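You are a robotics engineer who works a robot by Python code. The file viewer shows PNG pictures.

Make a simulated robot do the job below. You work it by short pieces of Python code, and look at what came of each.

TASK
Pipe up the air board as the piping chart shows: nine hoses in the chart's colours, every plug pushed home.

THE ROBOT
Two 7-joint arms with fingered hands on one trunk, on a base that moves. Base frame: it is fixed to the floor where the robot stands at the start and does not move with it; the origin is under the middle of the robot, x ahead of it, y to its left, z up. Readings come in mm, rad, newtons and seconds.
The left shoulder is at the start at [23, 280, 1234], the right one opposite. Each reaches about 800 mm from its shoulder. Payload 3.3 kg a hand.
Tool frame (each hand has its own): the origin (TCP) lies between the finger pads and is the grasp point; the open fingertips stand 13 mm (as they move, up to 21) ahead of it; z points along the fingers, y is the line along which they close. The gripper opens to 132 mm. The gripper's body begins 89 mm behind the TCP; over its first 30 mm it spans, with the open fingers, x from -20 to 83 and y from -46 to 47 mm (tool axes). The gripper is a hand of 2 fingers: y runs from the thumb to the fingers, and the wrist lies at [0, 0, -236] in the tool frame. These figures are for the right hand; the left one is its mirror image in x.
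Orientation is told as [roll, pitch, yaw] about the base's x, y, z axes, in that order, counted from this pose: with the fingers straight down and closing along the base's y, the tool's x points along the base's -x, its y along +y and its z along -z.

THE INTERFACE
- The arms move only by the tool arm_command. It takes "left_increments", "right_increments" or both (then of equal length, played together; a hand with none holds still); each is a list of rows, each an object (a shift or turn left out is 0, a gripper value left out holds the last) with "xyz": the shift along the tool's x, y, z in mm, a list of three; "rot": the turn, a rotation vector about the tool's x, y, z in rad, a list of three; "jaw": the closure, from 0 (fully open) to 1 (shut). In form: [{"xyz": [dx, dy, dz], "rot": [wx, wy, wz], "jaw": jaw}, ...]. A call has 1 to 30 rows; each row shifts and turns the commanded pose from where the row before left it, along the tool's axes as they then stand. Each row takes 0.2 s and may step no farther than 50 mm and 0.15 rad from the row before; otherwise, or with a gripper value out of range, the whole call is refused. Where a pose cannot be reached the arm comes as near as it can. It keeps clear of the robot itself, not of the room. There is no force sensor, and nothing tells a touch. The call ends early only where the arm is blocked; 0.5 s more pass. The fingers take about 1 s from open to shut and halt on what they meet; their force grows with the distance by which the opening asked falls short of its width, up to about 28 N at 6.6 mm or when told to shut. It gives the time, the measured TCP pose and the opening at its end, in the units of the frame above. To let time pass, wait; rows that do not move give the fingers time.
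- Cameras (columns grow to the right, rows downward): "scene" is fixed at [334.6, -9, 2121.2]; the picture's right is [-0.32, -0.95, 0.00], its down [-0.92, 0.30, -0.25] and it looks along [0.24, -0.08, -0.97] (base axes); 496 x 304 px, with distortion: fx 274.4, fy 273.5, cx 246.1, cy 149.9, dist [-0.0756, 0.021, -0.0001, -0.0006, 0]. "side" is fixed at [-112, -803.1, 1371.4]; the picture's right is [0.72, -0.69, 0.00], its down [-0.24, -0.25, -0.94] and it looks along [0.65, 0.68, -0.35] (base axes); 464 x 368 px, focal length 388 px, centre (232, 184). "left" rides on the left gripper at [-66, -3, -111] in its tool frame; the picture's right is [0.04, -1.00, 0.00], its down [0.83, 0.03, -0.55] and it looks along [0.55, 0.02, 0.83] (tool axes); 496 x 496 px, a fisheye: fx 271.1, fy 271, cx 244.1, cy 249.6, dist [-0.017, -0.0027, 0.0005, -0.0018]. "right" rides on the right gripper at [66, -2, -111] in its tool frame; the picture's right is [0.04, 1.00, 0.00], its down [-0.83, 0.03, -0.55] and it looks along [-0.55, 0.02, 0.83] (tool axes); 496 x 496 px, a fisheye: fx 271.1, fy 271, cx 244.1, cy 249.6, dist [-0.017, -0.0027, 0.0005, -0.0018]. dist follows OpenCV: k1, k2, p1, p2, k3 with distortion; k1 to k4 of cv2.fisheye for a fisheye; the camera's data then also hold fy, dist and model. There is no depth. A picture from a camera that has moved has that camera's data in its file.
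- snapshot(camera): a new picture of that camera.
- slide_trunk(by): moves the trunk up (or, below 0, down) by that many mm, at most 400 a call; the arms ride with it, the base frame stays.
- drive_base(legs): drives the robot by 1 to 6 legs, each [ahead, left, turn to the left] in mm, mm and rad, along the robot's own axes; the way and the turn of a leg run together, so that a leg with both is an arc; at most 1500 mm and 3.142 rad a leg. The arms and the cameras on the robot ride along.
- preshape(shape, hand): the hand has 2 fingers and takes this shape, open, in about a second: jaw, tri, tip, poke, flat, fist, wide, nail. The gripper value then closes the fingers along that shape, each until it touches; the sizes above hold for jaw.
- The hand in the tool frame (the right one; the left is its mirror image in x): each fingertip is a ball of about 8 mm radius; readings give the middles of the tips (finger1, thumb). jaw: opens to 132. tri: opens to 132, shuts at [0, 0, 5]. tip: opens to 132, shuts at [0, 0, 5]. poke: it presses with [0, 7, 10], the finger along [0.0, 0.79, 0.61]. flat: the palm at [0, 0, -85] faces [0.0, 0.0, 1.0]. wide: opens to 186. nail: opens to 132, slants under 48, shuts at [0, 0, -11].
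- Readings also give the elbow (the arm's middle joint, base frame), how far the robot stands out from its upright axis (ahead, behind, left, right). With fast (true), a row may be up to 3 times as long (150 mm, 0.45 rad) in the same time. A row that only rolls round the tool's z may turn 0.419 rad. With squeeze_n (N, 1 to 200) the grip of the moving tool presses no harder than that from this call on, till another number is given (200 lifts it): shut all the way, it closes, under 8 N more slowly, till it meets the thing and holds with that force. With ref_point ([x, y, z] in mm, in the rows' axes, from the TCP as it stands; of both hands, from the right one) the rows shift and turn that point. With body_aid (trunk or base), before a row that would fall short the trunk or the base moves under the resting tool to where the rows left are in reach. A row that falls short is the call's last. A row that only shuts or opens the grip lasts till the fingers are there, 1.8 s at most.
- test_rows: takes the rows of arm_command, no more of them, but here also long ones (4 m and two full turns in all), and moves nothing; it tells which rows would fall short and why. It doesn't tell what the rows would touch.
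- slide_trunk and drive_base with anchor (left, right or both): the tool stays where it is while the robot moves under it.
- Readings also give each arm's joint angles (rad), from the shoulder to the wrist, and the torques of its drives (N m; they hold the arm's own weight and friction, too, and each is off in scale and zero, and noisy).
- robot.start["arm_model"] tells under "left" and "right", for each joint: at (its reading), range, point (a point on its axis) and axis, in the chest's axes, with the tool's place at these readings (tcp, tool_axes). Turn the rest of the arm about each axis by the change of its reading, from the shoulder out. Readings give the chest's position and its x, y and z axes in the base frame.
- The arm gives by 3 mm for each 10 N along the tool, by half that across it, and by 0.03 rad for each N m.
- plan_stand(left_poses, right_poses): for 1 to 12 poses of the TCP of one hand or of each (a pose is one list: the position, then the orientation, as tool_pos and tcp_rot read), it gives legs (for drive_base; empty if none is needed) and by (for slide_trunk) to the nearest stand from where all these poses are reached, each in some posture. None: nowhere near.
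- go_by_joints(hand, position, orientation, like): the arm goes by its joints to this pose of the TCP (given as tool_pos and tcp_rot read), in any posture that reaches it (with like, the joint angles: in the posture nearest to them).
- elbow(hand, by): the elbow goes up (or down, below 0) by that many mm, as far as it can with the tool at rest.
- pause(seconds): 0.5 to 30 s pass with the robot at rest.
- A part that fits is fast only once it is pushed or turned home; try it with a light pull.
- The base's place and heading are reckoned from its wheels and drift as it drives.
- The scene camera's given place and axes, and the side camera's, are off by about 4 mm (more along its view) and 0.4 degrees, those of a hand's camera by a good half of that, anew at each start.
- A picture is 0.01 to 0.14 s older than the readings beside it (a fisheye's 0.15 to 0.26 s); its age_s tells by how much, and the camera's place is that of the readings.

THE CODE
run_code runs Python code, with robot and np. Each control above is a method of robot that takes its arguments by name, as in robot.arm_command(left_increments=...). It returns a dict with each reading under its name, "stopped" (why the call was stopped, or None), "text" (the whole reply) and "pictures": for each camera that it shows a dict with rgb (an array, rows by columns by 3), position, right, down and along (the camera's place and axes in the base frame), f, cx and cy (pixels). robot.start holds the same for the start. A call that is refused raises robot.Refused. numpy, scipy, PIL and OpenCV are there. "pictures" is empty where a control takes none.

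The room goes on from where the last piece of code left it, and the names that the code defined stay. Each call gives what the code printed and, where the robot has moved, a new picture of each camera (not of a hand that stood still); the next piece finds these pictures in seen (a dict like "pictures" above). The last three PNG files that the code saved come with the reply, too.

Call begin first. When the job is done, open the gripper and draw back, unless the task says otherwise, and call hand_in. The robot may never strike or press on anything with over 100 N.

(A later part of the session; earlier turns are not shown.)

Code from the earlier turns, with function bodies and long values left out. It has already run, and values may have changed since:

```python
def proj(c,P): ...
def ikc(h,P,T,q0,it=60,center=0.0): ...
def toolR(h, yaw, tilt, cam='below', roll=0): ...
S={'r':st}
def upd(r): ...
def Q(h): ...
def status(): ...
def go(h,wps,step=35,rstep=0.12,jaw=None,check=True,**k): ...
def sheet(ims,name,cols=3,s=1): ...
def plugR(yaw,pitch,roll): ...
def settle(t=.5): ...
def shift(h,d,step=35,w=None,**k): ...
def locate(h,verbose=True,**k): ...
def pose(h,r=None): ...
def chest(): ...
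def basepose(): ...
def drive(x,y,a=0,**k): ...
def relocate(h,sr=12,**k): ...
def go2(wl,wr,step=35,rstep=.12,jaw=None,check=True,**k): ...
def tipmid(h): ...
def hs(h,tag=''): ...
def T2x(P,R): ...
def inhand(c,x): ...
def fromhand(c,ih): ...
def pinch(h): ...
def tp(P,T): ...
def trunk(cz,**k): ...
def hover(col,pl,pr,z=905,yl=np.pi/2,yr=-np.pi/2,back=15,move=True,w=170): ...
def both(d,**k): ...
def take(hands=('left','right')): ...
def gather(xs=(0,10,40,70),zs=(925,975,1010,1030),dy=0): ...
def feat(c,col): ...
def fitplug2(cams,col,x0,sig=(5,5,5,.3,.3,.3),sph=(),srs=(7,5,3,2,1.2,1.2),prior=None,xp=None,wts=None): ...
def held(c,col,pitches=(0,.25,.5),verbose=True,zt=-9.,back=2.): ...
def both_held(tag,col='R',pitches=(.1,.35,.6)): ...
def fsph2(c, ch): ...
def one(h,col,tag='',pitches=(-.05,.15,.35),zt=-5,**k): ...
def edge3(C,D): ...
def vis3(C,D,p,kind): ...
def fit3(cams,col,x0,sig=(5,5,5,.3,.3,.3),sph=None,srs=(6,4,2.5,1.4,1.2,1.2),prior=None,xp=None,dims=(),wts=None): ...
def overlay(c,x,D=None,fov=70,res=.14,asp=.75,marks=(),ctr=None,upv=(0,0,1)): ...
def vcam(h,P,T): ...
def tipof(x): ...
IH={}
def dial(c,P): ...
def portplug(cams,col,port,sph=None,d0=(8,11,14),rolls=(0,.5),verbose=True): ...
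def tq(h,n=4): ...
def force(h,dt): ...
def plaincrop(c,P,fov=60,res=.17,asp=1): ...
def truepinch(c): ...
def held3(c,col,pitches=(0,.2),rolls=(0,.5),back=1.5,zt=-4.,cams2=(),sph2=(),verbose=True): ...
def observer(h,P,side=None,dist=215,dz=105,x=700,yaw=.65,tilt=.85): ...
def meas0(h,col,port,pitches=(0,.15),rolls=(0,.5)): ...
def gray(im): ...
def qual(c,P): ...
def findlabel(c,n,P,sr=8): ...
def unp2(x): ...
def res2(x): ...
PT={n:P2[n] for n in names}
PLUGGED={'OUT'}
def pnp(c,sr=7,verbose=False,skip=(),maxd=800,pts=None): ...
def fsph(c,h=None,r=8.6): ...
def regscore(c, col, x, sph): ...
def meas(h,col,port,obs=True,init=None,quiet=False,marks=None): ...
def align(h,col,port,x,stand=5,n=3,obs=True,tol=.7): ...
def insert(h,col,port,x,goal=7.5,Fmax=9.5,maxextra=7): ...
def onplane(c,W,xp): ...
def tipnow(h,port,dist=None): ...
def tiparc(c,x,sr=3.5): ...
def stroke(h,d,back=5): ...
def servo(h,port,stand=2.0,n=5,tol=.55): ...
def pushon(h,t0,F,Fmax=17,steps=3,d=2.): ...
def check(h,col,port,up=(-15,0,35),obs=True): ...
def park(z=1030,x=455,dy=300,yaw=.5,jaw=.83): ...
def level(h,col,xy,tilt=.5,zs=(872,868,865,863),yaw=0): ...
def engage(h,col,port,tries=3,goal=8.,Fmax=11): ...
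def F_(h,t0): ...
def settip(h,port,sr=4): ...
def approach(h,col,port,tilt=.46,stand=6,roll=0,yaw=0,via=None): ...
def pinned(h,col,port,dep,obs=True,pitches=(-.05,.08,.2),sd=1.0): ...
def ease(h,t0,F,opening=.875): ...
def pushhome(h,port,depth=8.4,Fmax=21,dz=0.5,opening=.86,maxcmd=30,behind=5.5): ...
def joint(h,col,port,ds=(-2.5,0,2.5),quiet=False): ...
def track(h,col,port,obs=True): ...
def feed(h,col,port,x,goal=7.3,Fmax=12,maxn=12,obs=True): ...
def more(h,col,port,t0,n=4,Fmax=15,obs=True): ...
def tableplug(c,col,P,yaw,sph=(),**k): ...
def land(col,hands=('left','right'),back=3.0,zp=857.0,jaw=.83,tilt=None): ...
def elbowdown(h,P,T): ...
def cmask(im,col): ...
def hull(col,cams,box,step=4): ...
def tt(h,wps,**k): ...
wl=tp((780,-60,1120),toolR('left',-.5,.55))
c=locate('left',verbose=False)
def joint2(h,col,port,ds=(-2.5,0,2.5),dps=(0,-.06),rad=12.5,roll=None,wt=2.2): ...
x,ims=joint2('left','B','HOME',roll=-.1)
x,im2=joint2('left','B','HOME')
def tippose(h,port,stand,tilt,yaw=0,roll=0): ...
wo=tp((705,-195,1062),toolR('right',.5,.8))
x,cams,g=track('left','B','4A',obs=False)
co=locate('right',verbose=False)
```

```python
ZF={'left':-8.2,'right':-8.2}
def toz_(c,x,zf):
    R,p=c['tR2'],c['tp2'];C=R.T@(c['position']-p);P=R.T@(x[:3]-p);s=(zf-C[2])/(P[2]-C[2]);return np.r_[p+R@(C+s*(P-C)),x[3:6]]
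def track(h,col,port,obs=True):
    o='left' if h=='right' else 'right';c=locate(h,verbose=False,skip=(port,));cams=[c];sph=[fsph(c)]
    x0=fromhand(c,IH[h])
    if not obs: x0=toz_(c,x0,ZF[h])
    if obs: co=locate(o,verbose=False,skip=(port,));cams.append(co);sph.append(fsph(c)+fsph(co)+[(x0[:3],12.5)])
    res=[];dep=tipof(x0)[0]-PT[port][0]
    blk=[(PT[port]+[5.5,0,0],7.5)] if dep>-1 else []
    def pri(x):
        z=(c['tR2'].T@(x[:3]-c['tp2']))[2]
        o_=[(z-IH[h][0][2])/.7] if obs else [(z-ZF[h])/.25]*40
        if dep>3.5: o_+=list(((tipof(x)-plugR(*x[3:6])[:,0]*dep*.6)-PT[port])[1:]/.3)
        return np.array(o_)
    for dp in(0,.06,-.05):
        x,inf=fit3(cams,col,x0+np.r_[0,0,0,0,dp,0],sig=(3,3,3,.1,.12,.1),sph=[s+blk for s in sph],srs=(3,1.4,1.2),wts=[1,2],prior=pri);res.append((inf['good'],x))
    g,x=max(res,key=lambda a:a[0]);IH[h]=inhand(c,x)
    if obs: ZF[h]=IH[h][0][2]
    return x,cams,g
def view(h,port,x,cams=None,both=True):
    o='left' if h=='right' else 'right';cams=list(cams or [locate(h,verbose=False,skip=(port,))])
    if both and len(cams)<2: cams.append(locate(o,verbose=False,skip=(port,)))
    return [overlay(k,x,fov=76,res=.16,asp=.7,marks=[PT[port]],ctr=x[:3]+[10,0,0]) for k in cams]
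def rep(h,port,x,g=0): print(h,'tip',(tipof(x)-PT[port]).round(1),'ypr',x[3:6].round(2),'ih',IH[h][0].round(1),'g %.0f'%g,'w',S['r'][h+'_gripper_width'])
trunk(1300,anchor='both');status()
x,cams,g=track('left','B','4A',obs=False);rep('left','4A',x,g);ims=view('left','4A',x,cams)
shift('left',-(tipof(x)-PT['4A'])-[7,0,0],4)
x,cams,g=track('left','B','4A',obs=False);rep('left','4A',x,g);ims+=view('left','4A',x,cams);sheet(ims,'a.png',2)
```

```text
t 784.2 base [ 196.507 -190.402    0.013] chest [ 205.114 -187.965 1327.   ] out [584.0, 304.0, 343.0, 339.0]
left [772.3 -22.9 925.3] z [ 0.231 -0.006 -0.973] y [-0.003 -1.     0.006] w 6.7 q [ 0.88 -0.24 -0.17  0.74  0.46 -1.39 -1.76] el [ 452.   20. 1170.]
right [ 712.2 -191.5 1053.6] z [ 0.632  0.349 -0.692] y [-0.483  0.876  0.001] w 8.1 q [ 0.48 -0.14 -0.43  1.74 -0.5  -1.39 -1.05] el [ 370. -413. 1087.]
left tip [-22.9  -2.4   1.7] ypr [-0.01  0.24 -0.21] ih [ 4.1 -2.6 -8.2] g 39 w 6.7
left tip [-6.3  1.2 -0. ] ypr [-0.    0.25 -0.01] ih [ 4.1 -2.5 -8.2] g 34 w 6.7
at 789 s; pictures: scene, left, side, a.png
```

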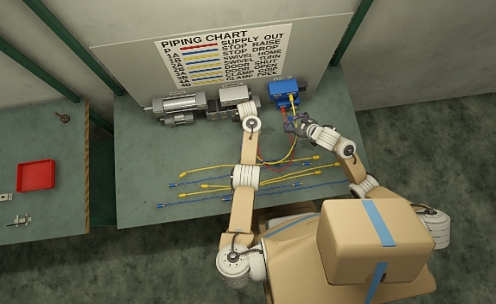

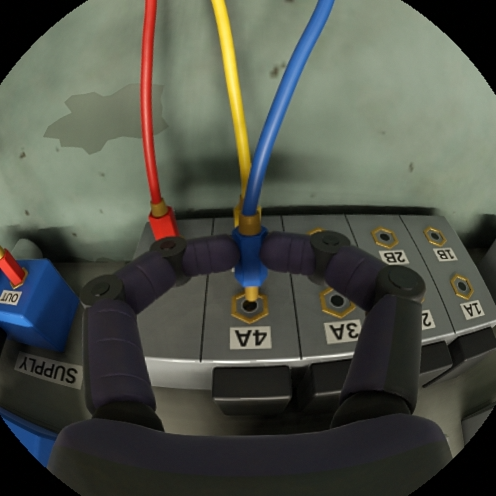

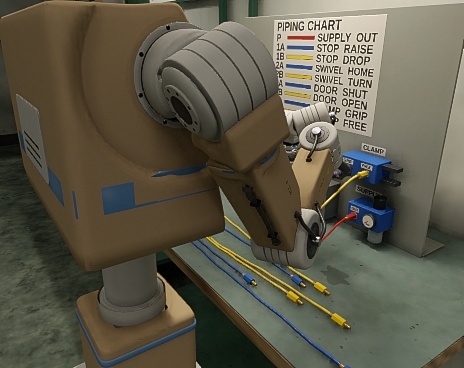

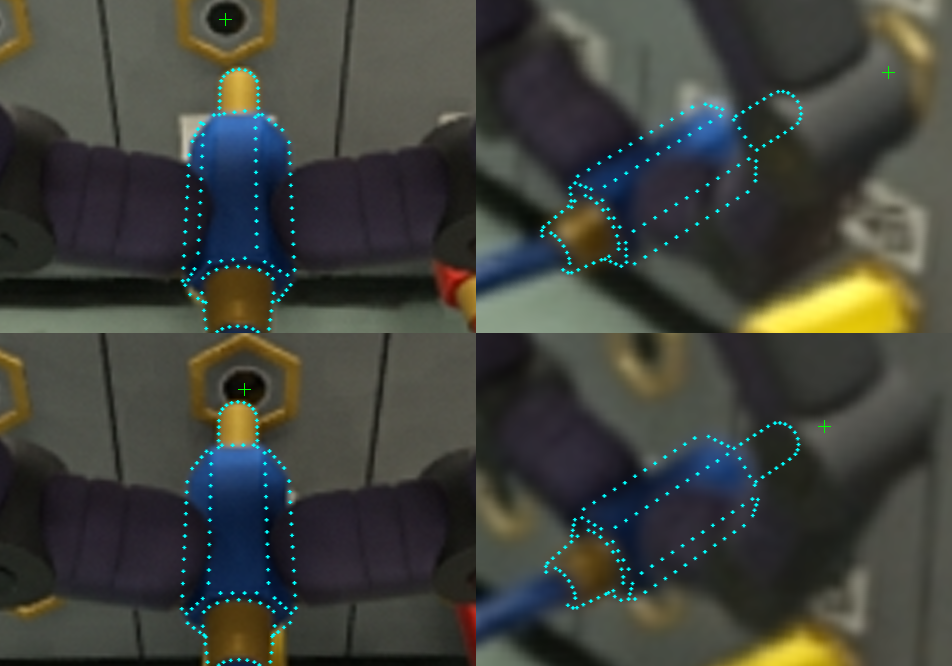

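```python
x,t0,F,ims=feed('left','B','4A',x,obs=False);sheet(view('left','4A',x),'a.png',2);status()
```

```text
tip [-1.6 -0.3  0.3] mid [-0.2 -6.2] yaw -0.00 pitch 0.24 ih [ 4.1 -2.5 -8.2] g 32 F [0. 0. 0.] w 6.7
 tip [-0.8 -0.2  0.1] mid [ 0. -7.] yaw -0.01 pitch 0.27 ih [ 4.3 -2.7 -8.2] g 32 F [ 0.5 -0.1 -0. ] w 6.7
 tip [ 1.1 -0.   1.5] mid [ 0.  -6.1] yaw -0.00 pitch 0.29 ih [ 4.3 -2.9 -8.2] g 30 F [ 1.4 -0.8 -0.1] w 7.5
 tip [2.1 0.  1.6] mid [ 0.1 -7.6] yaw -0.00 pitch 0.35 ih [ 4.7 -2.9 -8.2] g 29 F [ 6.2 -0.5  0. ] w 7.0
 tip [ 2.  -0.2  1.3] mid [ 0.1 -6.8] yaw -0.01 pitch 0.30 ih [ 4.5 -2.8 -8.2] g 29 F [4.3 0.1 2.3] w 6.7
 tip [ 2.3 -0.1  1.4] mid [ 0.1 -5.2] yaw -0.01 pitch 0.25 ih [ 4.1 -2.6 -8.2] g 28 F [5.4 0.3 5.4] w 6.2
 tip [ 2.7 -0.1  1.2] mid [-0.1 -4.6] yaw -0.00 pitch 0.22 ih [ 3.8 -2.6 -8.2] g 29 F [6.7 0.4 5.2] w 6.2
 tip [ 3.4 -0.   0.8] mid [-0.2 -2.2] yaw 0.01 pitch 0.11 ih [ 3.1 -2.5 -8.2] g 26 F [6.2 0.5 5.6] w 5.9
 tip [4.8 0.1 1.6] mid [-0.   0.6] yaw 0.00 pitch 0.04 ih [ 2.7 -2.6 -8.2] g 25 F [ 3.4 -0.1  5.9] w 5.7
 tip [5.1 0.1 1.4] mid [-0.1  1.2] yaw 0.01 pitch 0.00 ih [ 2.5 -2.4 -8.2] g 27 F [4.  0.4 5.8] w 5.5
 tip [ 5.2 -0.   1.3] mid [-0.2  1.2] yaw 0.01 pitch 0.00 ih [ 2.6 -2.3 -8.2] g 24 F [4.  0.4 5.9] w 5.5
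 tip [5.2 0.1 1.4] mid [-0.1  1.2] yaw 0.01 pitch 0.01 ih [ 2.5 -2.3 -8.2] g 25 F [3.6 0.7 5.6] w 5.5
t 806.1 base [ 196.507 -190.402    0.013] chest [ 206.557 -187.507 1328.8  ] out [614.0, 304.0, 342.0, 338.0]
left [802.6 -20.8 932. ] z [ 0.227 -0.005 -0.974] y [-0.003 -1.     0.004] w 5.5 q [ 1.16 -0.2  -0.15  0.24 -0.01 -1.17 -1.33] el [ 485.   32. 1240.]
right [ 713.7 -191.8 1053.9] z [ 0.633  0.348 -0.692] y [-0.481  0.877  0.   ] w 7.7 q [ 0.48 -0.14 -0.44  1.74 -0.5  -1.39 -1.05] el [ 373. -415. 1087.]
at 806 s; pictures: scene, left, side, a.png
```

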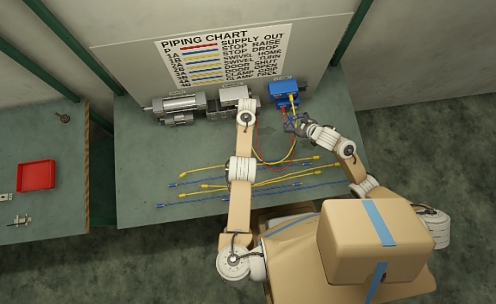

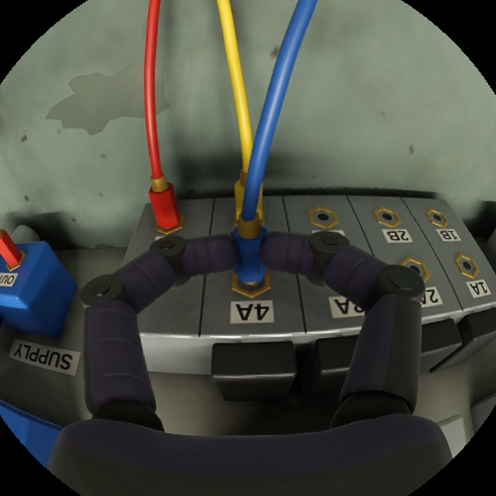

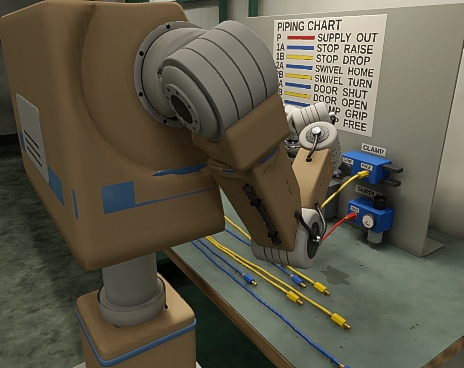

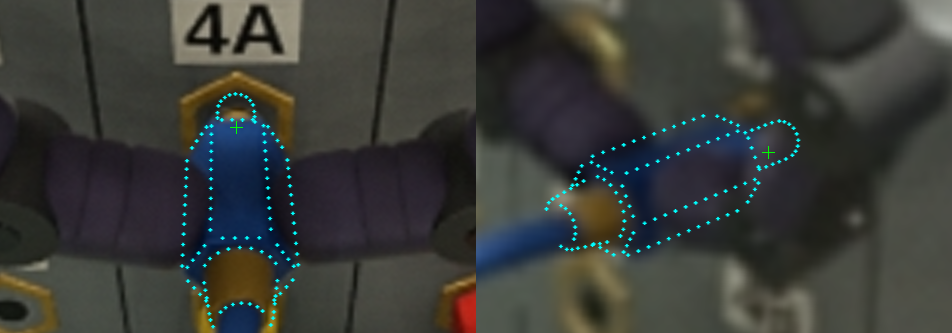

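```python
b=basepose();r=drive(b[0]+18,b[1],b[2],anchor='both');print(r['stopped']);settle();status()
x,cams,g=track('left','B','4A',obs=True);rep('left','4A',x,g);print(cams[0]['dv']);sheet(view('left','4A',x,cams),'a.png',2)
```

```text
None
t 807.1 base [ 196.507 -190.402    0.013] chest [ 206.406 -187.229 1328.6  ] out [614.0, 304.0, 341.0, 339.0]
left [802.6 -20.7 931.7] z [ 0.223 -0.004 -0.975] y [-0.003 -1.     0.003] w 5.5 q [ 1.16 -0.19 -0.14  0.24 -0.02 -1.17 -1.33] el [ 485.   36. 1239.]
right [ 714.1 -192.1 1053.9] z [ 0.633  0.348 -0.692] y [-0.481  0.877  0.   ] w 7.7 q [ 0.48 -0.14 -0.44  1.74 -0.5  -1.39 -1.05] el [ 373. -416. 1086.]
left tip [5.9 0.1 0.9] ypr [ 0.    0.03 -0.01] ih [ 3.1 -2.4 -7.5] g 58 w 5.5
[-2.132  0.963  0.386 -0.    -0.002  0.001]
at 808 s; pictures: scene, side, a.png
```

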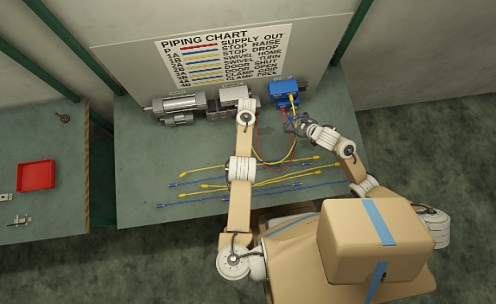

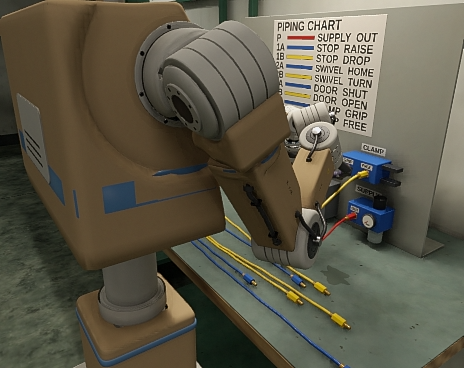

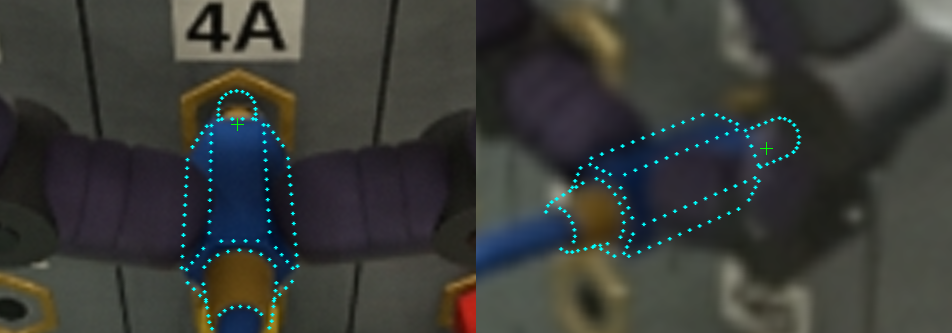

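```python
print(r['text'][:900])
```

```text
time_s: 806.6
left_tool_pos: [783.2, -158.4, 932.0]
left_tcp_rot: [0.004, 0.229, 2.964]
left_gripper_width: 5.5
left_shape: nail
left_fingertips: [[-0.2, 10.8, -10.3], [0.5, -12.0, -11.6]]
left_joint angles: [1.157, -0.195, -0.147, 0.237, -0.014, -1.171, -1.328]
left_joint torques: [20.32, -1.48, -0.13, 7.08, 0.24, 1.14, 0.05]
left_elbow: [483.2, -50.3, 1239.6]
right_tool_pos: [665.8, -311.3, 1053.9]
right_tcp_rot: [0.0, -0.807, 0.327]
right_gripper_width: 7.7
right_shape: nail
right_fingertips: [[0.4, 11.2, -10.8], [0.4, -13.7, -11.6]]
right_joint angles: [0.482, -0.138, -0.436, 1.735, -0.497, -1.389, -1.049]
right_joint torques: [15.11, -4.55, 0.33, 3.44, 0.17, 0.31, -0.03]
right_elbow: [297.4, -472.0, 1087.4]
trunk travel left (down, up): [-610.0, 150.0]
robot x, y, heading: [156.8, -219.8, -0.162]
stands out: [614.0, 304.0, 342.0, 338.0]
chest position: [167.2, -218.7, 1328.8]
chest
at 808 s; pictures: none, as the robot has not moved
```

```python
print(r['text'][900:])
```

```text
axes: [[0.9867, -0.1625, -0.0085], [0.1625, 0.9867, -0.0003], [0.0085, -0.0011, 1.0]]
cut short: leg 1
at 808 s; pictures: none, as the robot has not moved
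```

```python
h='left';P=pinch(h);T=toolR(h,0,.30)
go(h,[tp(P+[1,0,-.5],T)],step=2,rstep=.015,check=False);settle();print(Q(h).round(2),pinch(h)-P,F_(h,t0))
x,cams,g=track(h,'B','4A',obs=True);rep(h,'4A',x,g)
x,F=more(h,'B','4A',t0,n=3,Fmax=13);print(Q(h).round(2))
sheet(view('left','4A',x),'a.png',2)
```

```text
[ 0.94 -0.16 -0.2   0.65  0.01 -1.31 -1.32] [-2.918 -0.272 -0.795] [ 2.878 -0.256  5.665]
left tip [4.9 0.  1. ] ypr [0.01 0.05 0.01] ih [ 3.2 -2.3 -7. ] g 61 w 4.9
 tip [6.3 0.3 1. ] mid [-0.1 -1.1] ih [ 3.7 -2.4 -6.5] g 60 F [4.2 0.5 5. ] w 4.9
 tip [7.1 0.1 1. ] mid [-0.3 -0.9] ih [ 3.5 -2.2 -6.7] g 62 F [9.1 0.3 5.7] w 4.9
 tip [ 8.5 -0.1  1.4] mid [-0.   0.2] ih [ 3.3 -2.1 -6.8] g 58 F [11.5  1.6  6.3] w 5.0
[ 0.99 -0.17 -0.19  0.56  0.   -1.27 -1.32]
at 819 s; pictures: scene, left, side, a.png
```

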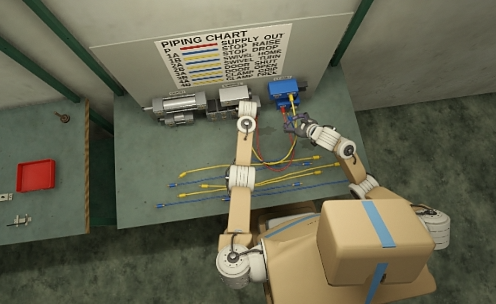

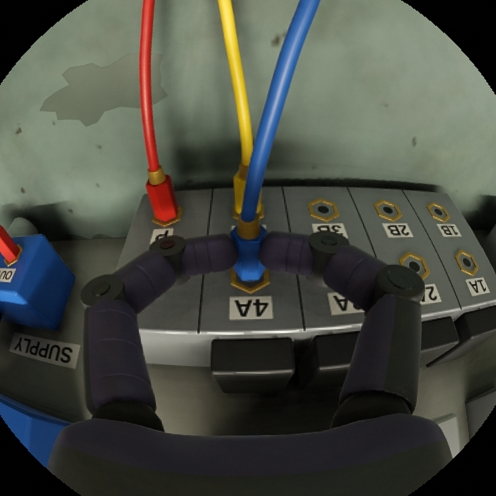

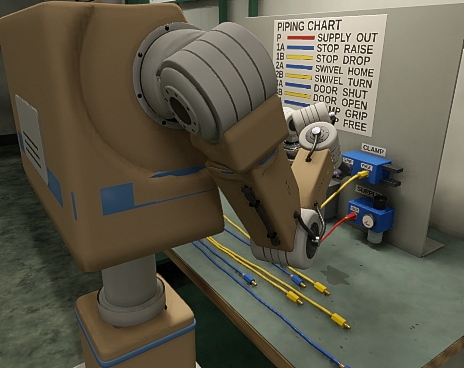

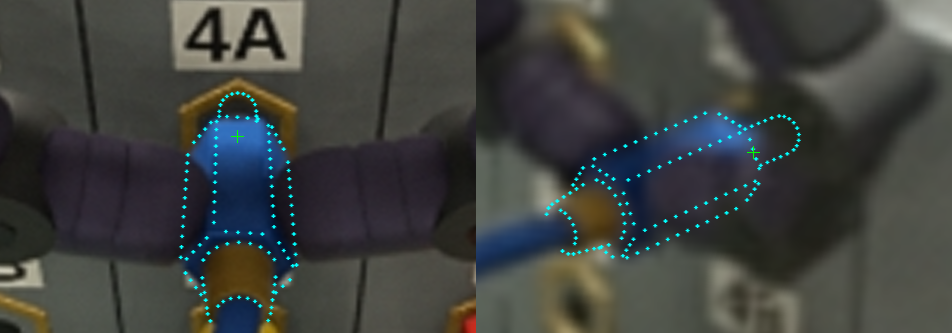

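```python
h='left';shift(h,[0,0,-1.2],2);ease(h,t0,F);PLUGGED.add('4A');shift(h,[-10,0,0],4)
go(h,[tp(pinch(h),toolR(h,0,.45))],step=5,rstep=.05,check=False)
c=locate(h,verbose=False);xx=portplug([c],'B','4A',sph=[fsph(c)],d0=(7,9,12))
ims=pushhome(h,'4A',depth=float(np.clip(tipof(xx)[0]-PT['4A'][0],7,12)));sheet(ims,'a.png',3)
sheet(check(h,'B','4A',up=(-22,0,28)),'b.png',2)
```

```text
eased F [-2.6  1.5  4.2]
4A depth 11.7 [-15.5   0.3  -1.2] [-0.01  0.04 -0.01] good 53 [80] alt [(53, np.float64(11.6)), (52, np.float64(11.5)), (44, np.float64(10.6))]
at [-34.    0.7   0. ] marks 9
 cmd 4 [-32.9   0.5  -1.2] F [11.5  0.9  1.4] w 6.7
 cmd 6.5 [-31.    0.4  -0.3] F [14.   0.8  3.1] w 6.7
 cmd 9.0 [-30.9   0.2  -0.5] F [23.2  0.1  3.8] w 7.3
 eased F [2.3 0.4 2.2]
4A depth 12.7 [-14.5   0.2   1.1] [-0.03  0.02  0.3 ] good 73 [71, 32] alt [(73, np.float64(12.7)), (57, np.float64(13.1)), (53, np.float64(13.0))]
at 838 s; pictures: scene, left, side, a.png, b.png
```

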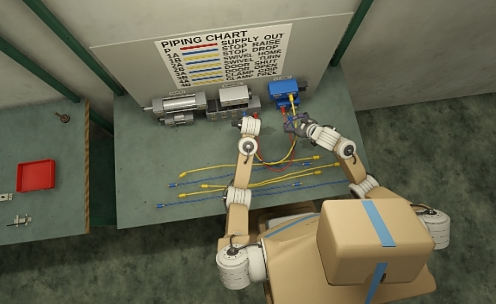

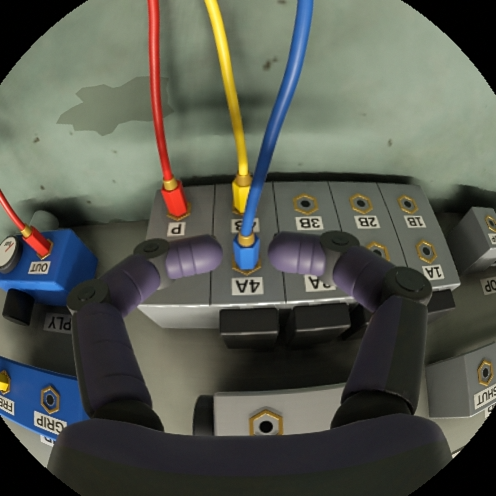

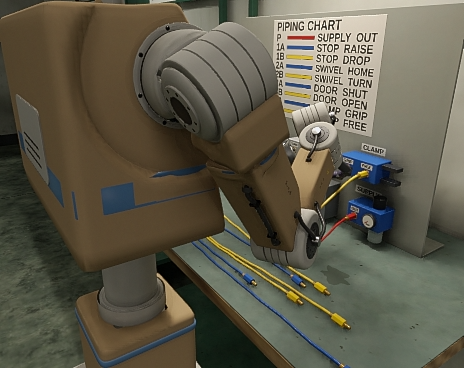

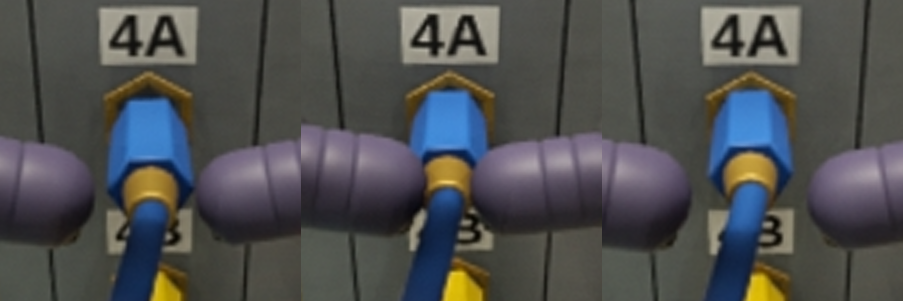

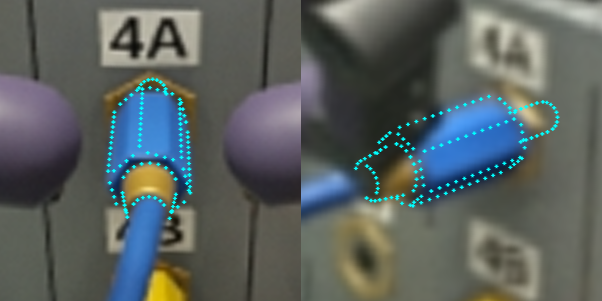

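```python
go2([tp((735,0,1010),toolR('left',0,.55)),tp((700,70,1030),toolR('left',-.2,.6))],[None,tp((715,-185,1075),toolR('right',0,.55))],step=25,rstep=.08)
trunk(1345,anchor='both');r=drive(218,35,0,anchor='both');print(r['text'][-80:]);relocate('left');status()
c=locate('right',verbose=False);x=held3(c,'B',(.4,.55),(0,),zt=-8);sheet([overlay(c,x,fov=60,res=.15,asp=1)],'a.png',1)
```

```text
s: [[0.9871, -0.1601, -0.007], [0.1601, 0.9871, 0.0012], [0.0067, -0.0023, 1.0]]
pnp ['LTURN', 'TURN', 'LRAISE', 'LDROP', 'DROP', 'LFREE', 'LOUT', 'LP', 'L4B', 'LHOME', 'HOME', '2A', 'L3A', '3A', 'L1B', '1B', 'L2B', '2B', 'L3B', '3B', 'L1A', '1A'] dp [-1.63  3.75  1.57] dr [-0.5 -2.3  5.2] rms 0.05
t 850.0 base [220.223  40.071   0.019] chest [ 225.549   37.573 1342.9  ] out [504.0, 297.0, 338.0, 482.0]
left [ 704.5   68.6 1020.1] z [ 0.55  -0.11  -0.828] y [-0.196 -0.981  0.   ] w 18.8 q [ 0.55 -0.08 -0.77  1.66  0.04 -1.6  -1.02] el [ 403.  277. 1111.]
right [ 720.9 -182.2 1064.6] z [ 0.522  0.008 -0.853] y [-0.007  1.     0.005] w 6.8 q [ 1.63  0.59 -1.68  1.86 -1.31 -0.51  1.24] el [ 499. -381. 1355.]
right pinch [ 715.2 -182.3 1074. ] plug [ 717.27 -183.46 1072.21    0.34    0.42    0.31] inhand [ 0.1  0.8 -8. ] good 10 alt [(7, 0.47)] w 6.8
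at 851 s; pictures: scene, right, left, side, a.png
```

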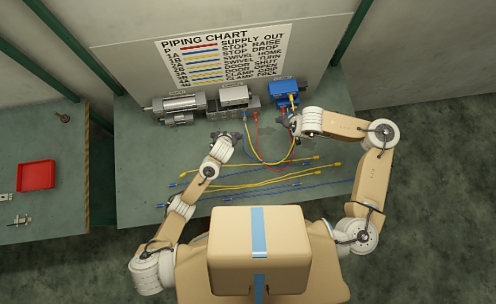

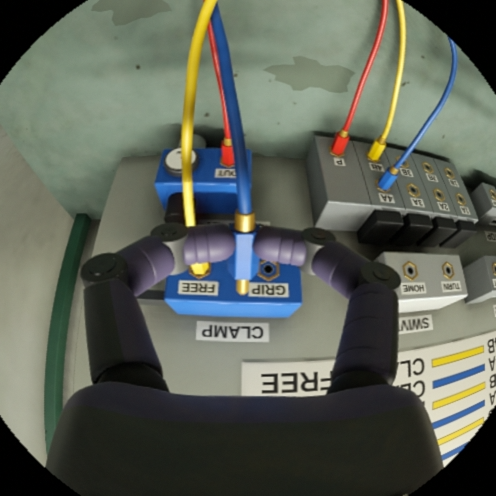

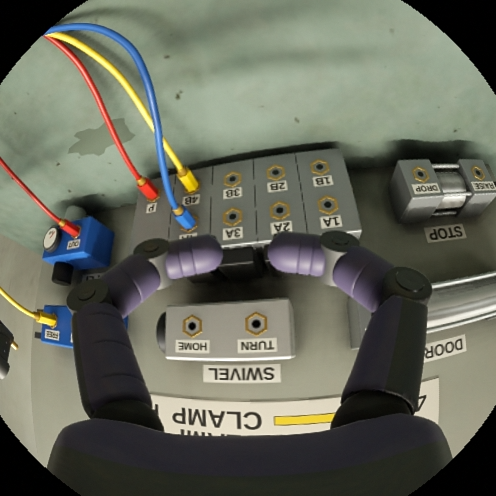

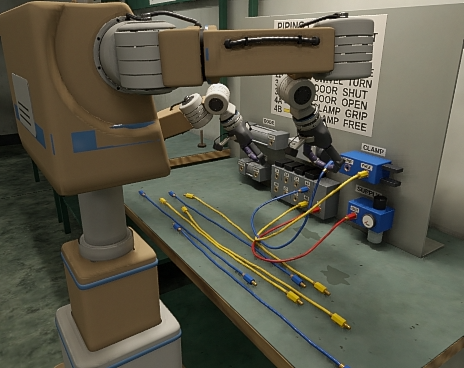

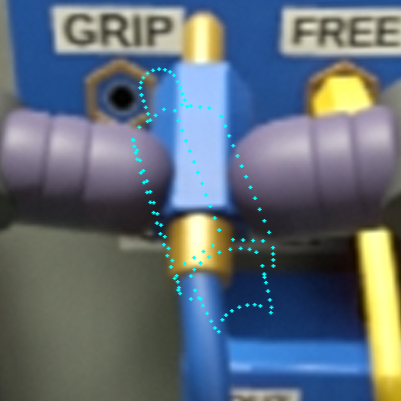

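```python
r=upd(robot.elbow(hand='right',by=-250));print(r['text'][-200:]);status()
```

```text
, heading: [221.4, 0.3, -0.159]
stands out: [504.0, 297.0, 339.0, 484.0]
chest position: [225.8, -3.6, 1347.6]
chest axes: [[0.9871, -0.1601, -0.0067], [0.1601, 0.9871, 0.001], [0.0064, -0.0021, 1.0]]
t 851.5 base [220.223  40.071   0.019] chest [ 225.243   37.01  1347.6  ] out [504.0, 297.0, 339.0, 484.0]
left [ 704.4   68.9 1019.8] z [ 0.55  -0.11  -0.828] y [-0.196 -0.981  0.   ] w 18.8 q [ 0.55 -0.08 -0.78  1.65  0.04 -1.59 -1.02] el [ 403.  277. 1109.]
right [ 720.8 -182.2 1064.3] z [ 0.522  0.008 -0.853] y [-0.007  1.     0.005] w 6.8 q [ 1.46  0.6  -1.44  1.83 -1.45 -0.59  1.18] el [ 498. -382. 1320.]
at 852 s; pictures: scene, side
```

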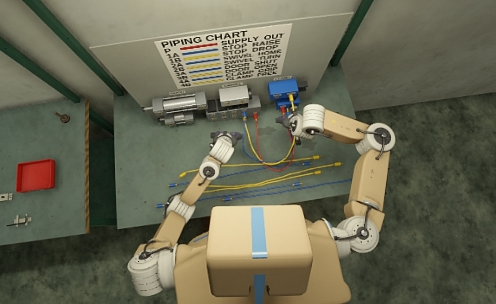

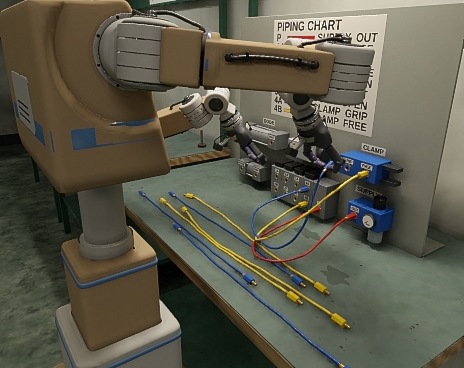

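```python
h='right'
for tilt,roll in((.1,-.15),(.1,0),(.1,.1),(.45,0)):
    T=toolR(h,0,tilt,roll=roll);w=[tp((750,-159,1060),toolR(h,0,.3,roll=roll)),tp((785,-159,1048),T),tp((808,-159,1048),T)]
    cp,cR=chest();q,e,m,pts=ikc(h,cR.T@(w[-1][0]-cp),cR.T@T,Q(h),it=40,center=.2)
    print(tilt,roll,tt(h,w,step=25,rstep=.08),q.round(2),round(e,1))
```

```text
0.1 -0.15 right hand would fall short: row 7, 8 (row 7: the arm can't take that pose from this posture; short by 8.0 mm and 0.052 rad; another posture of the ar [ 1.71 -0.25 -2.57  0.44 -0.64  1.13  1.24] 210.6
0.1 0 right hand would fall short: row 7 (row 7: the arm can't take that pose from this posture; short by 7.0 mm and 0.035 rad; another posture of the arm r [ 1.66 -0.16 -2.57  0.41 -0.67  1.05  1.13] 122.6
0.1 0.1 right hand would fall short: row 8 (row 8: joint 3 at its end (1 is at the shoulder); short by 9.0 mm and 0.0 rad; another posture of the arm reaches  [ 1.64 -0.09 -2.57  0.4  -0.69  1.02  1.06] 63.6
0.45 0 ok [ 1.54  0.29 -1.65  1.07 -1.15 -0.3   0.75] 0.0
at 852 s; pictures: scene, side
```

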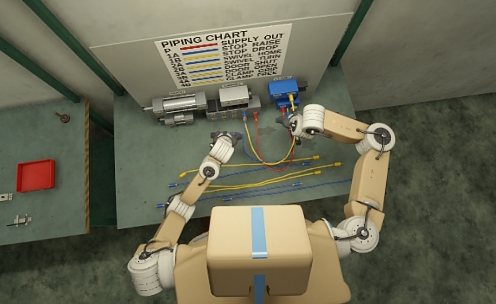

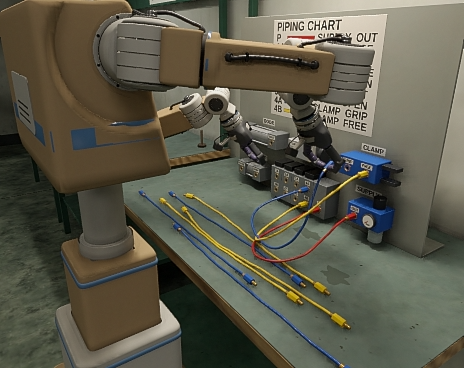

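```python
h='right'
go(h,[tp((735,-175,1100),toolR(h,0,.95))],step=20,rstep=.08);print(Q(h).round(2))
r=upd(robot.elbow(hand=h,by=-300));print(Q(h).round(2),r['right_elbow'])
if Q(h)[2]<-1.2: r=upd(robot.elbow(hand=h,by=-200));print(Q(h).round(2),r['right_elbow'])
status()
```

```text
[ 1.46  0.63 -1.64  2.02 -1.21 -1.08  1.23]
[ 0.5   0.4  -0.42  2.05 -0.89 -1.41 -0.12] [328.4, -407.9, 1127.3]
t 856.0 base [220.241  39.973   0.019] chest [ 225.074   37.386 1352.7  ] out [526.0, 297.0, 339.0, 452.0]
left [ 704.6   68.7 1020. ] z [ 0.552 -0.108 -0.827] y [-0.194 -0.981 -0.001] w 18.8 q [ 0.54 -0.07 -0.78  1.64  0.04 -1.57 -1.02] el [ 403.  278. 1117.]
right [ 744.9 -173.4 1094.2] z [ 0.815 -0.001 -0.58 ] y [0.001 1.    0.   ] w 4.6 q [ 0.5   0.4  -0.42  2.05 -0.89 -1.41 -0.12] el [ 393. -346. 1127.]
at 856 s; pictures: scene, right, side
```

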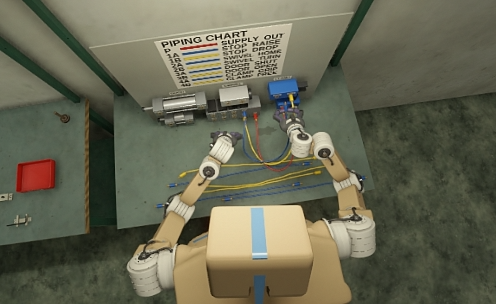

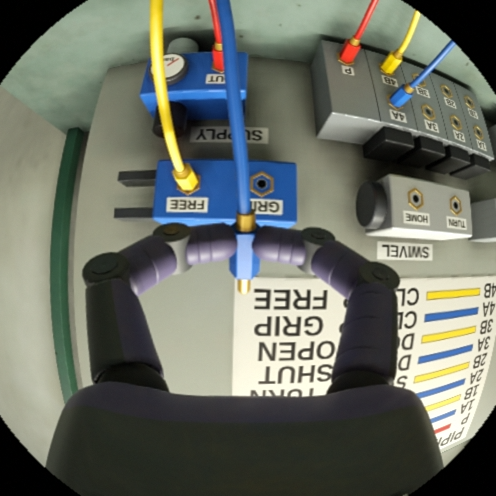

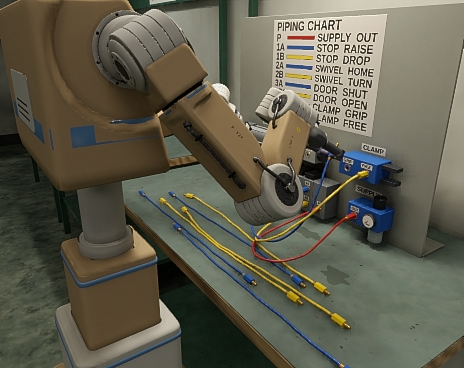

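```python
def held4(c,col,pitches=(-.03,),rolls=(0,.5),zt=-8.,offs=(1,4,7,10),rel=True):
    p,R=c['tp2'],c['tR2'];h=c['h'];sg=1 if h=='right' else -1;yv=R[:,1]*sg
    yaw=np.arctan2(-yv[0],yv[1]);roll0=np.arcsin(yv[2]);ym=tipmid(h)[1];res=[];tilt=np.arcsin(np.clip(-sg*R[2,0],-1,1))
    for of in offs:
      for pt in pitches:
        for rl in rolls:
            x0=np.r_[p+R@np.array([-sg*of,ym,zt]),yaw,pt+(tilt if rel else 0),roll0+rl]
            pri=lambda x:np.array([((R.T@(x[:3]-p))[2]-zt)/.4]*20)
            x,inf=fit3([c],col,x0,sig=(5,5,5,.1,.3,.2),sph=[fsph(c)],prior=pri,srs=(4,2.5,1.4,1.2));res.append((inf['good'],x,inf))
    res.sort(key=lambda a:-a[0]);g,x,inf=res[0];IH[h]=inhand(c,x);ZF[h]=zt
    print(h,'tilt %.2f'%tilt,'plug',x.round(2),'inhand',IH[h][0].round(1),'good %.0f'%g,'alt',[(round(a[0]),round(float(a[1][4]),2)) for a in res[1:4]],'w',S['r'][h+'_gripper_width'])
    return x
c=locate('right',verbose=False);x=held4(c,'B');hs('right')
sheet([overlay(c,x,fov=60,res=.13,asp=1),plaincrop(c,x[:3],60,.13)],'a.png',2)
```

```text
right tilt 0.95 plug [ 743.04 -173.06 1105.47    0.04    0.95    0.39] inhand [-7.4  1.2 -8. ] good 31 alt [(28, 0.87), (22, 0.98), (21, 0.86)] w 5.0
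 [ 744.1 -173.9 1094.9] w 5.0 tips [[-0.2, 10.6, -11.2], [0.3, -12.1, -11.1]] d 22.7
at 856 s; pictures: scene, side, a.png
```

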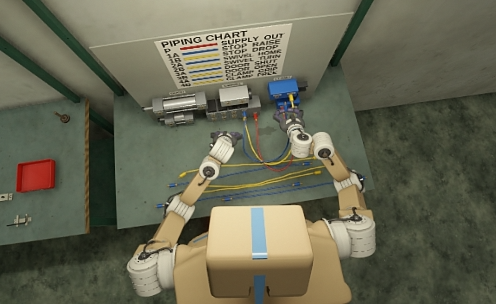

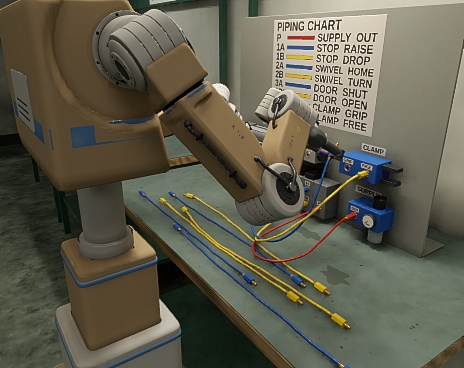

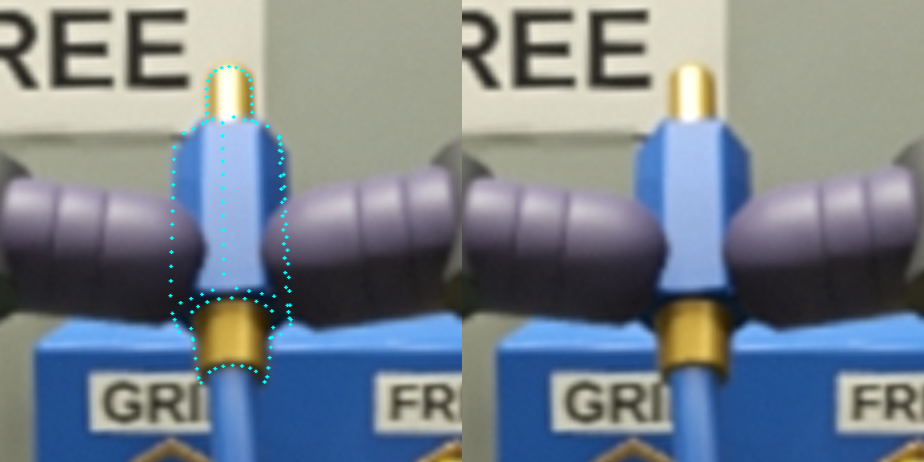

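```python
h='right';wo=tp((715,21,1003),toolR('left',-.85,.8))
go2([None,wo],[tp((745,-165,1075),toolR(h,0,.5)),tippose(h,'GRIP',25,.12,roll=-.1)],step=15,rstep=.07)
x,ims=joint2(h,'B','GRIP',ds=(-4,-2,0,2,4),roll=-.1);sheet(ims,'a.png',2);status()
```

```text
right tip-port [-25.4  -1.7  -0.6] yaw 0.04 pitch 0.13 roll -0.03 inhand [-7.6  1.2 -7.6] good 79 [61, 37] alt [(77, [-0.2, -0.0, 0.0]), (77, [-0.1, -0.0, -0.0])] marks 8 18
t 862.3 base [220.223  40.071   0.019] chest [ 226.142   38.797 1351.8  ] out [570.0, 297.0, 338.0, 339.0]
left [721.5  16.8 997.1] z [ 0.471 -0.541 -0.697] y [-0.752 -0.659  0.003] w 18.8 q [ 0.49 -0.12 -0.34  1.41 -0.83 -1.01 -1.16] el [ 396.  273. 1108.]
right [ 764.8 -161.8 1035.2] z [ 0.121 -0.098 -0.988] y [-0.003  0.995 -0.099] w 4.5 q [ 0.94 -0.13  0.08  0.99 -0.81 -1.92 -0.74] el [ 493. -205. 1204.]
at 862 s; pictures: scene, right, left, side, a.png
```

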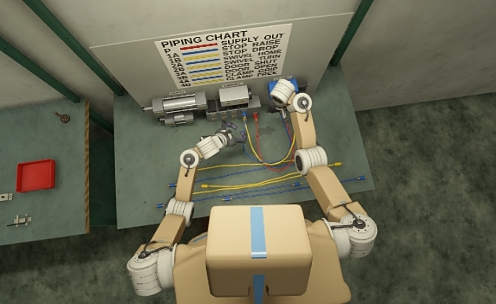

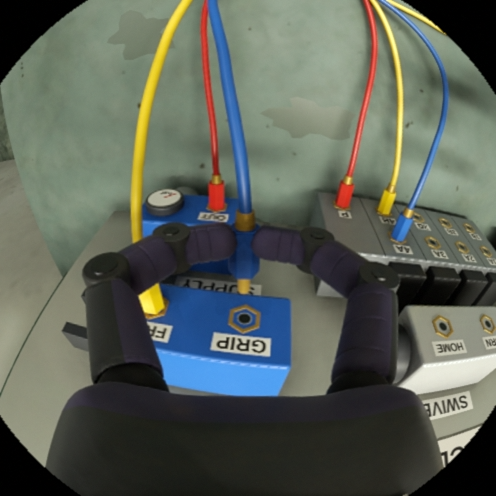

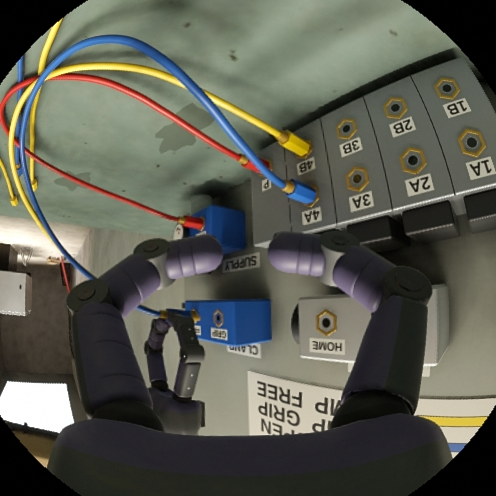

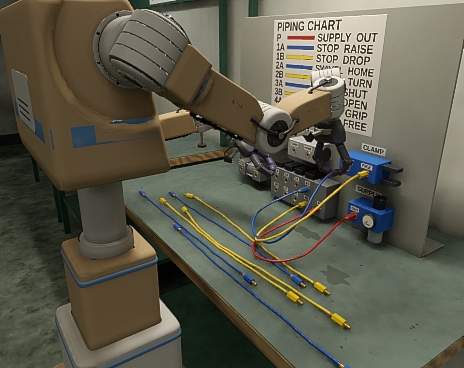

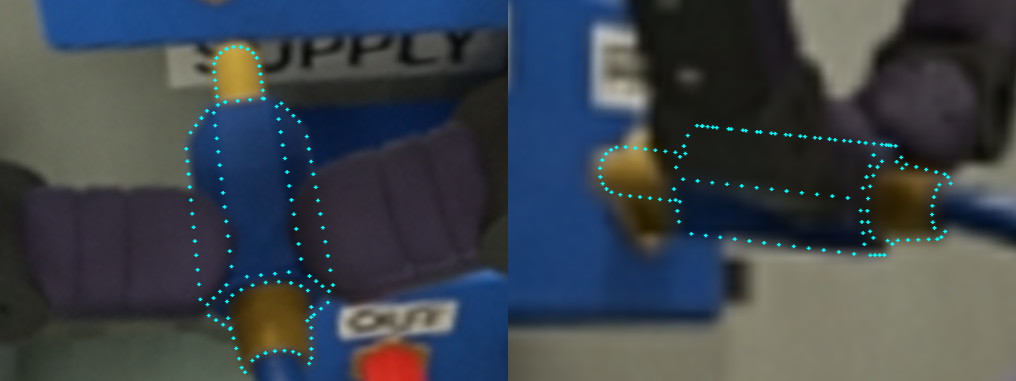

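```python
h='right';port='GRIP';ZF[h]=-7.8
shift(h,-(tipof(x)-PT[port])-[10,0,0],4)
x,cams,g=track(h,'B',port,obs=False);rep(h,port,x,g);ims=view(h,port,x,cams)
x,t0,F,_=feed(h,'B',port,x,obs=False);ims+=view(h,port,x);sheet(ims,'a.png',2);print(Q(h).round(2))
```

```text
right tip [-9.1  0.7  0.8] ypr [ 0.03  0.15 -0.37] ih [-7.5  1.4 -7.8] g 33 w 4.4
 tip [-2.1 -0.7  1.1] mid [-1.6 -3.4] yaw 0.04 pitch 0.17 ih [-7.8  1.4 -7.8] g 33 F [0. 0. 0.] w 4.4
 tip [-2.8  0.6 -1.1] mid [-0.2 -5.2] yaw 0.03 pitch 0.15 ih [-7.6  1.4 -7.8] g 33 F [0. 0. 0.] w 4.4
 tip [-2.3  0.3  0.6] mid [-0.7 -3.9] yaw 0.04 pitch 0.17 ih [-7.8  1.4 -7.8] g 34 F [0. 0. 0.] w 4.4
 tip [-1.8  1.  -0.9] mid [ 0.  -5.2] yaw 0.04 pitch 0.16 ih [-7.6  1.7 -7.8] g 31 F [0. 0. 0.] w 4.5
 tip [-2.8 -0.5  0.6] mid [-1.4 -3.8] yaw 0.03 pitch 0.16 ih [-7.8  1.8 -7.8] g 32 F [0. 0. 0.] w 4.6
 tip [-1.3 -0.5  0.3] mid [-1.4 -4.2] yaw 0.03 pitch 0.17 ih [-7.9  1.8 -7.8] g 30 F [-0.2  0.3  0.1] w 4.6
 tip [1.2 0.2 1.2] mid [-0.6 -3.8] yaw 0.03 pitch 0.19 ih [-7.9  1.6 -7.8] g 25 F [0.9 0.2 0.4] w 4.5
 tip [2.7 0.1 1.5] mid [-0.7 -4.8] yaw 0.03 pitch 0.23 ih [-8.3  1.7 -7.8] g 29 F [ 2.5  0.2 -1.4] w 4.3
 tip [4.  0.1 0.8] mid [-0.6 -4. ] yaw 0.03 pitch 0.18 ih [-7.7  1.5 -7.8] g 28 F [7.5 0.6 1.3] w 3.8
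 tip [4.1 0.1 0.5] mid [-0.7 -2.9] yaw 0.03 pitch 0.13 ih [-7.4  1.5 -7.8] g 29 F [4.8 1.  4.5] w 3.4
 tip [6.3 0.  0.5] mid [-0.4 -1.3] yaw 0.02 pitch 0.07 ih [-7.1  1.4 -7.8] g 25 F [3.5 1.4 5.7] w 3.0
 tip [7.1 0.2 0.8] mid [-0.3 -0.5] yaw 0.02 pitch 0.05 ih [-6.6  1.3 -7.8] g 20 F [6.6 2.1 4.2] w 2.8
[ 1.14 -0.08 -0.09  0.63 -0.65 -1.69 -0.81]
at 885 s; pictures: scene, right, side, a.png
```

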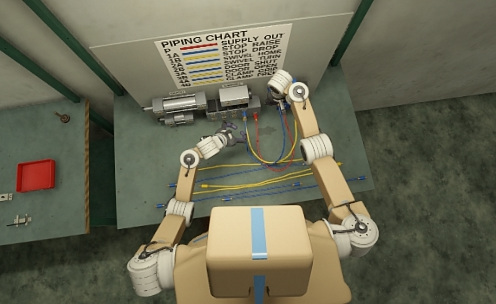

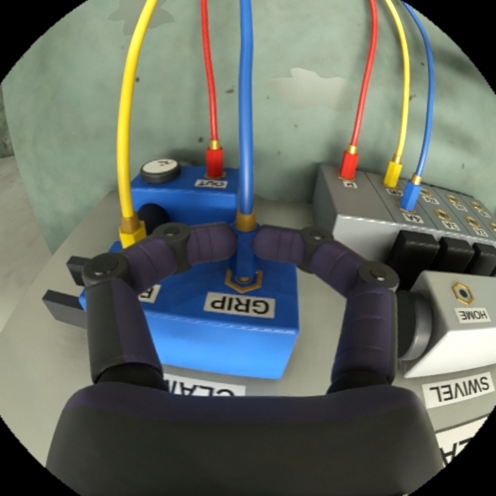

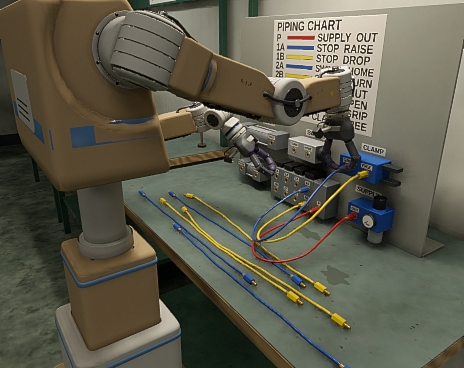

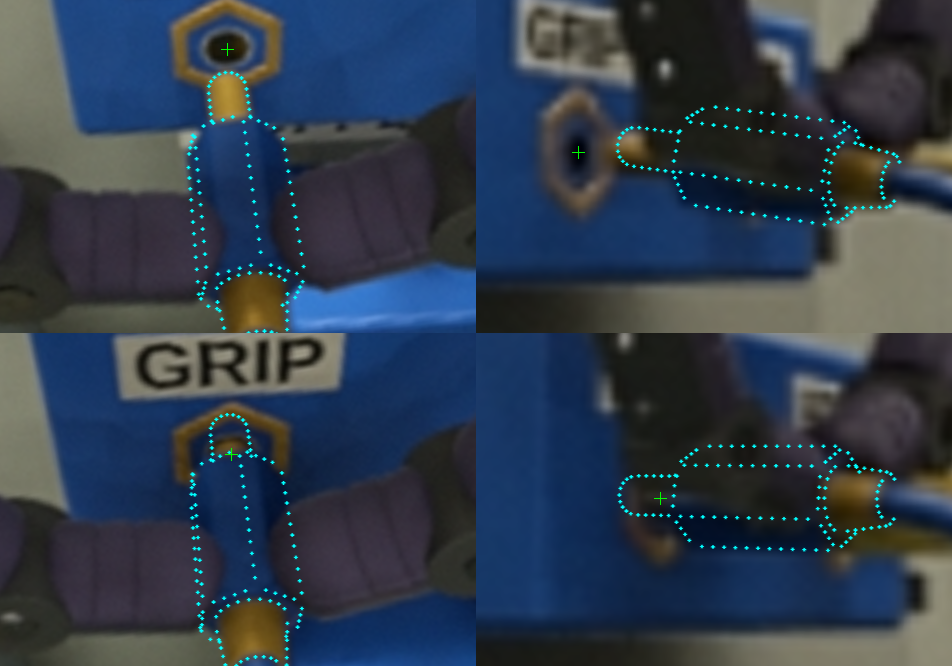

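```python
def finish(h,col,port,t0,n=3,tilt=.42,roll=0,up=(-22,0,28),Fmax=11):
    x,F=more(h,col,port,t0,n=n,Fmax=Fmax,obs=False)
    if tipof(x)[0]-PT[port][0]<6.8: print('too shallow');return view(h,port,x)
    ease(h,t0,F);PLUGGED.add(port);shift(h,[-10,0,0],4)
    go(h,[tp(pinch(h),toolR(h,0,tilt,roll=roll))],step=5,rstep=.05,check=False)
    c=locate(h,verbose=False);xx=portplug([c],col,port,sph=[fsph(c)],d0=(7,9,12))
    ims=pushhome(h,port,depth=float(np.clip(tipof(xx)[0]-PT[port][0],7,11)))
    return ims+check(h,col,port,up=up)
ims=finish('right','B','GRIP',t0,roll=-.1,up=(-25,8,30));sheet(ims,'a.png',3);status()
```

```text
tip [8.  0.1 0.9] mid [-0.3 -0.2] ih [-6.4  1.3 -7.8] g 26 F [8.  1.5 4.8] w 2.8
 tip [12.5  0.6  3.8] mid [-0.   0.6] ih [-7.4  1.4 -7.8] g 27 F [6.9 1.  3.6] w 3.2
 eased F [-0.3  2.9  6.6]
GRIP depth 16.0 [-11.   -0.2  -1.5] [ 0.01  0.09 -0.13] good 48 [89] alt [(46, np.float64(17.0)), (39, np.float64(15.3)), (37, np.float64(15.0))]
at [-35.    0.8   0.5] marks 9
 cmd 4 [-33.4  -1.2   0.5] F [ 9.9 -0.2 -1.8] w 0.0
 cmd 6.5 [-33.1  -1.7   0.2] F [17.   0.8 -4. ] w 0.0
 cmd 8.0 [-33.   -1.7   0.3] F [18.5  1.8 -2.3] w 0.0
 cmd 9.5 [-33.   -1.7   0.3] F [20.7  1.4 -2.2] w 0.0
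 cmd 11.0 [-32.8  -1.4   0.1] F [23.8  4.2 -1.9] w 0.0
 eased F [ 4.   3.1 -0.2]
GRIP depth 13.4 [-13.8  -0.2   0.6] [ 0.01  0.03 -0.19] good 80 [59, 65] alt [(67, np.float64(13.5)), (57, np.float64(13.3)), (40, np.float64(12.0))]
t 910.7 base [220.223  40.071   0.019] chest [ 225.266   39.148 1345.5  ] out [547.0, 297.0, 338.0, 341.0]
left [720.1  17.2 996.3] z [ 0.471 -0.544 -0.695] y [-0.753 -0.658  0.005] w 18.8 q [ 0.5  -0.13 -0.32  1.42 -0.85 -1.02 -1.15] el [ 395.  275. 1107.]
right [ 763.1 -147.7 1064.9] z [ 0.405 -0.095 -0.909] y [ 0.005  0.995 -0.102] w 20.0 q [ 0.74 -0.17  0.01  1.48 -0.88 -1.92 -0.7 ] el [ 455. -191. 1154.]
at 911 s; pictures: scene, right, side, a.png
```

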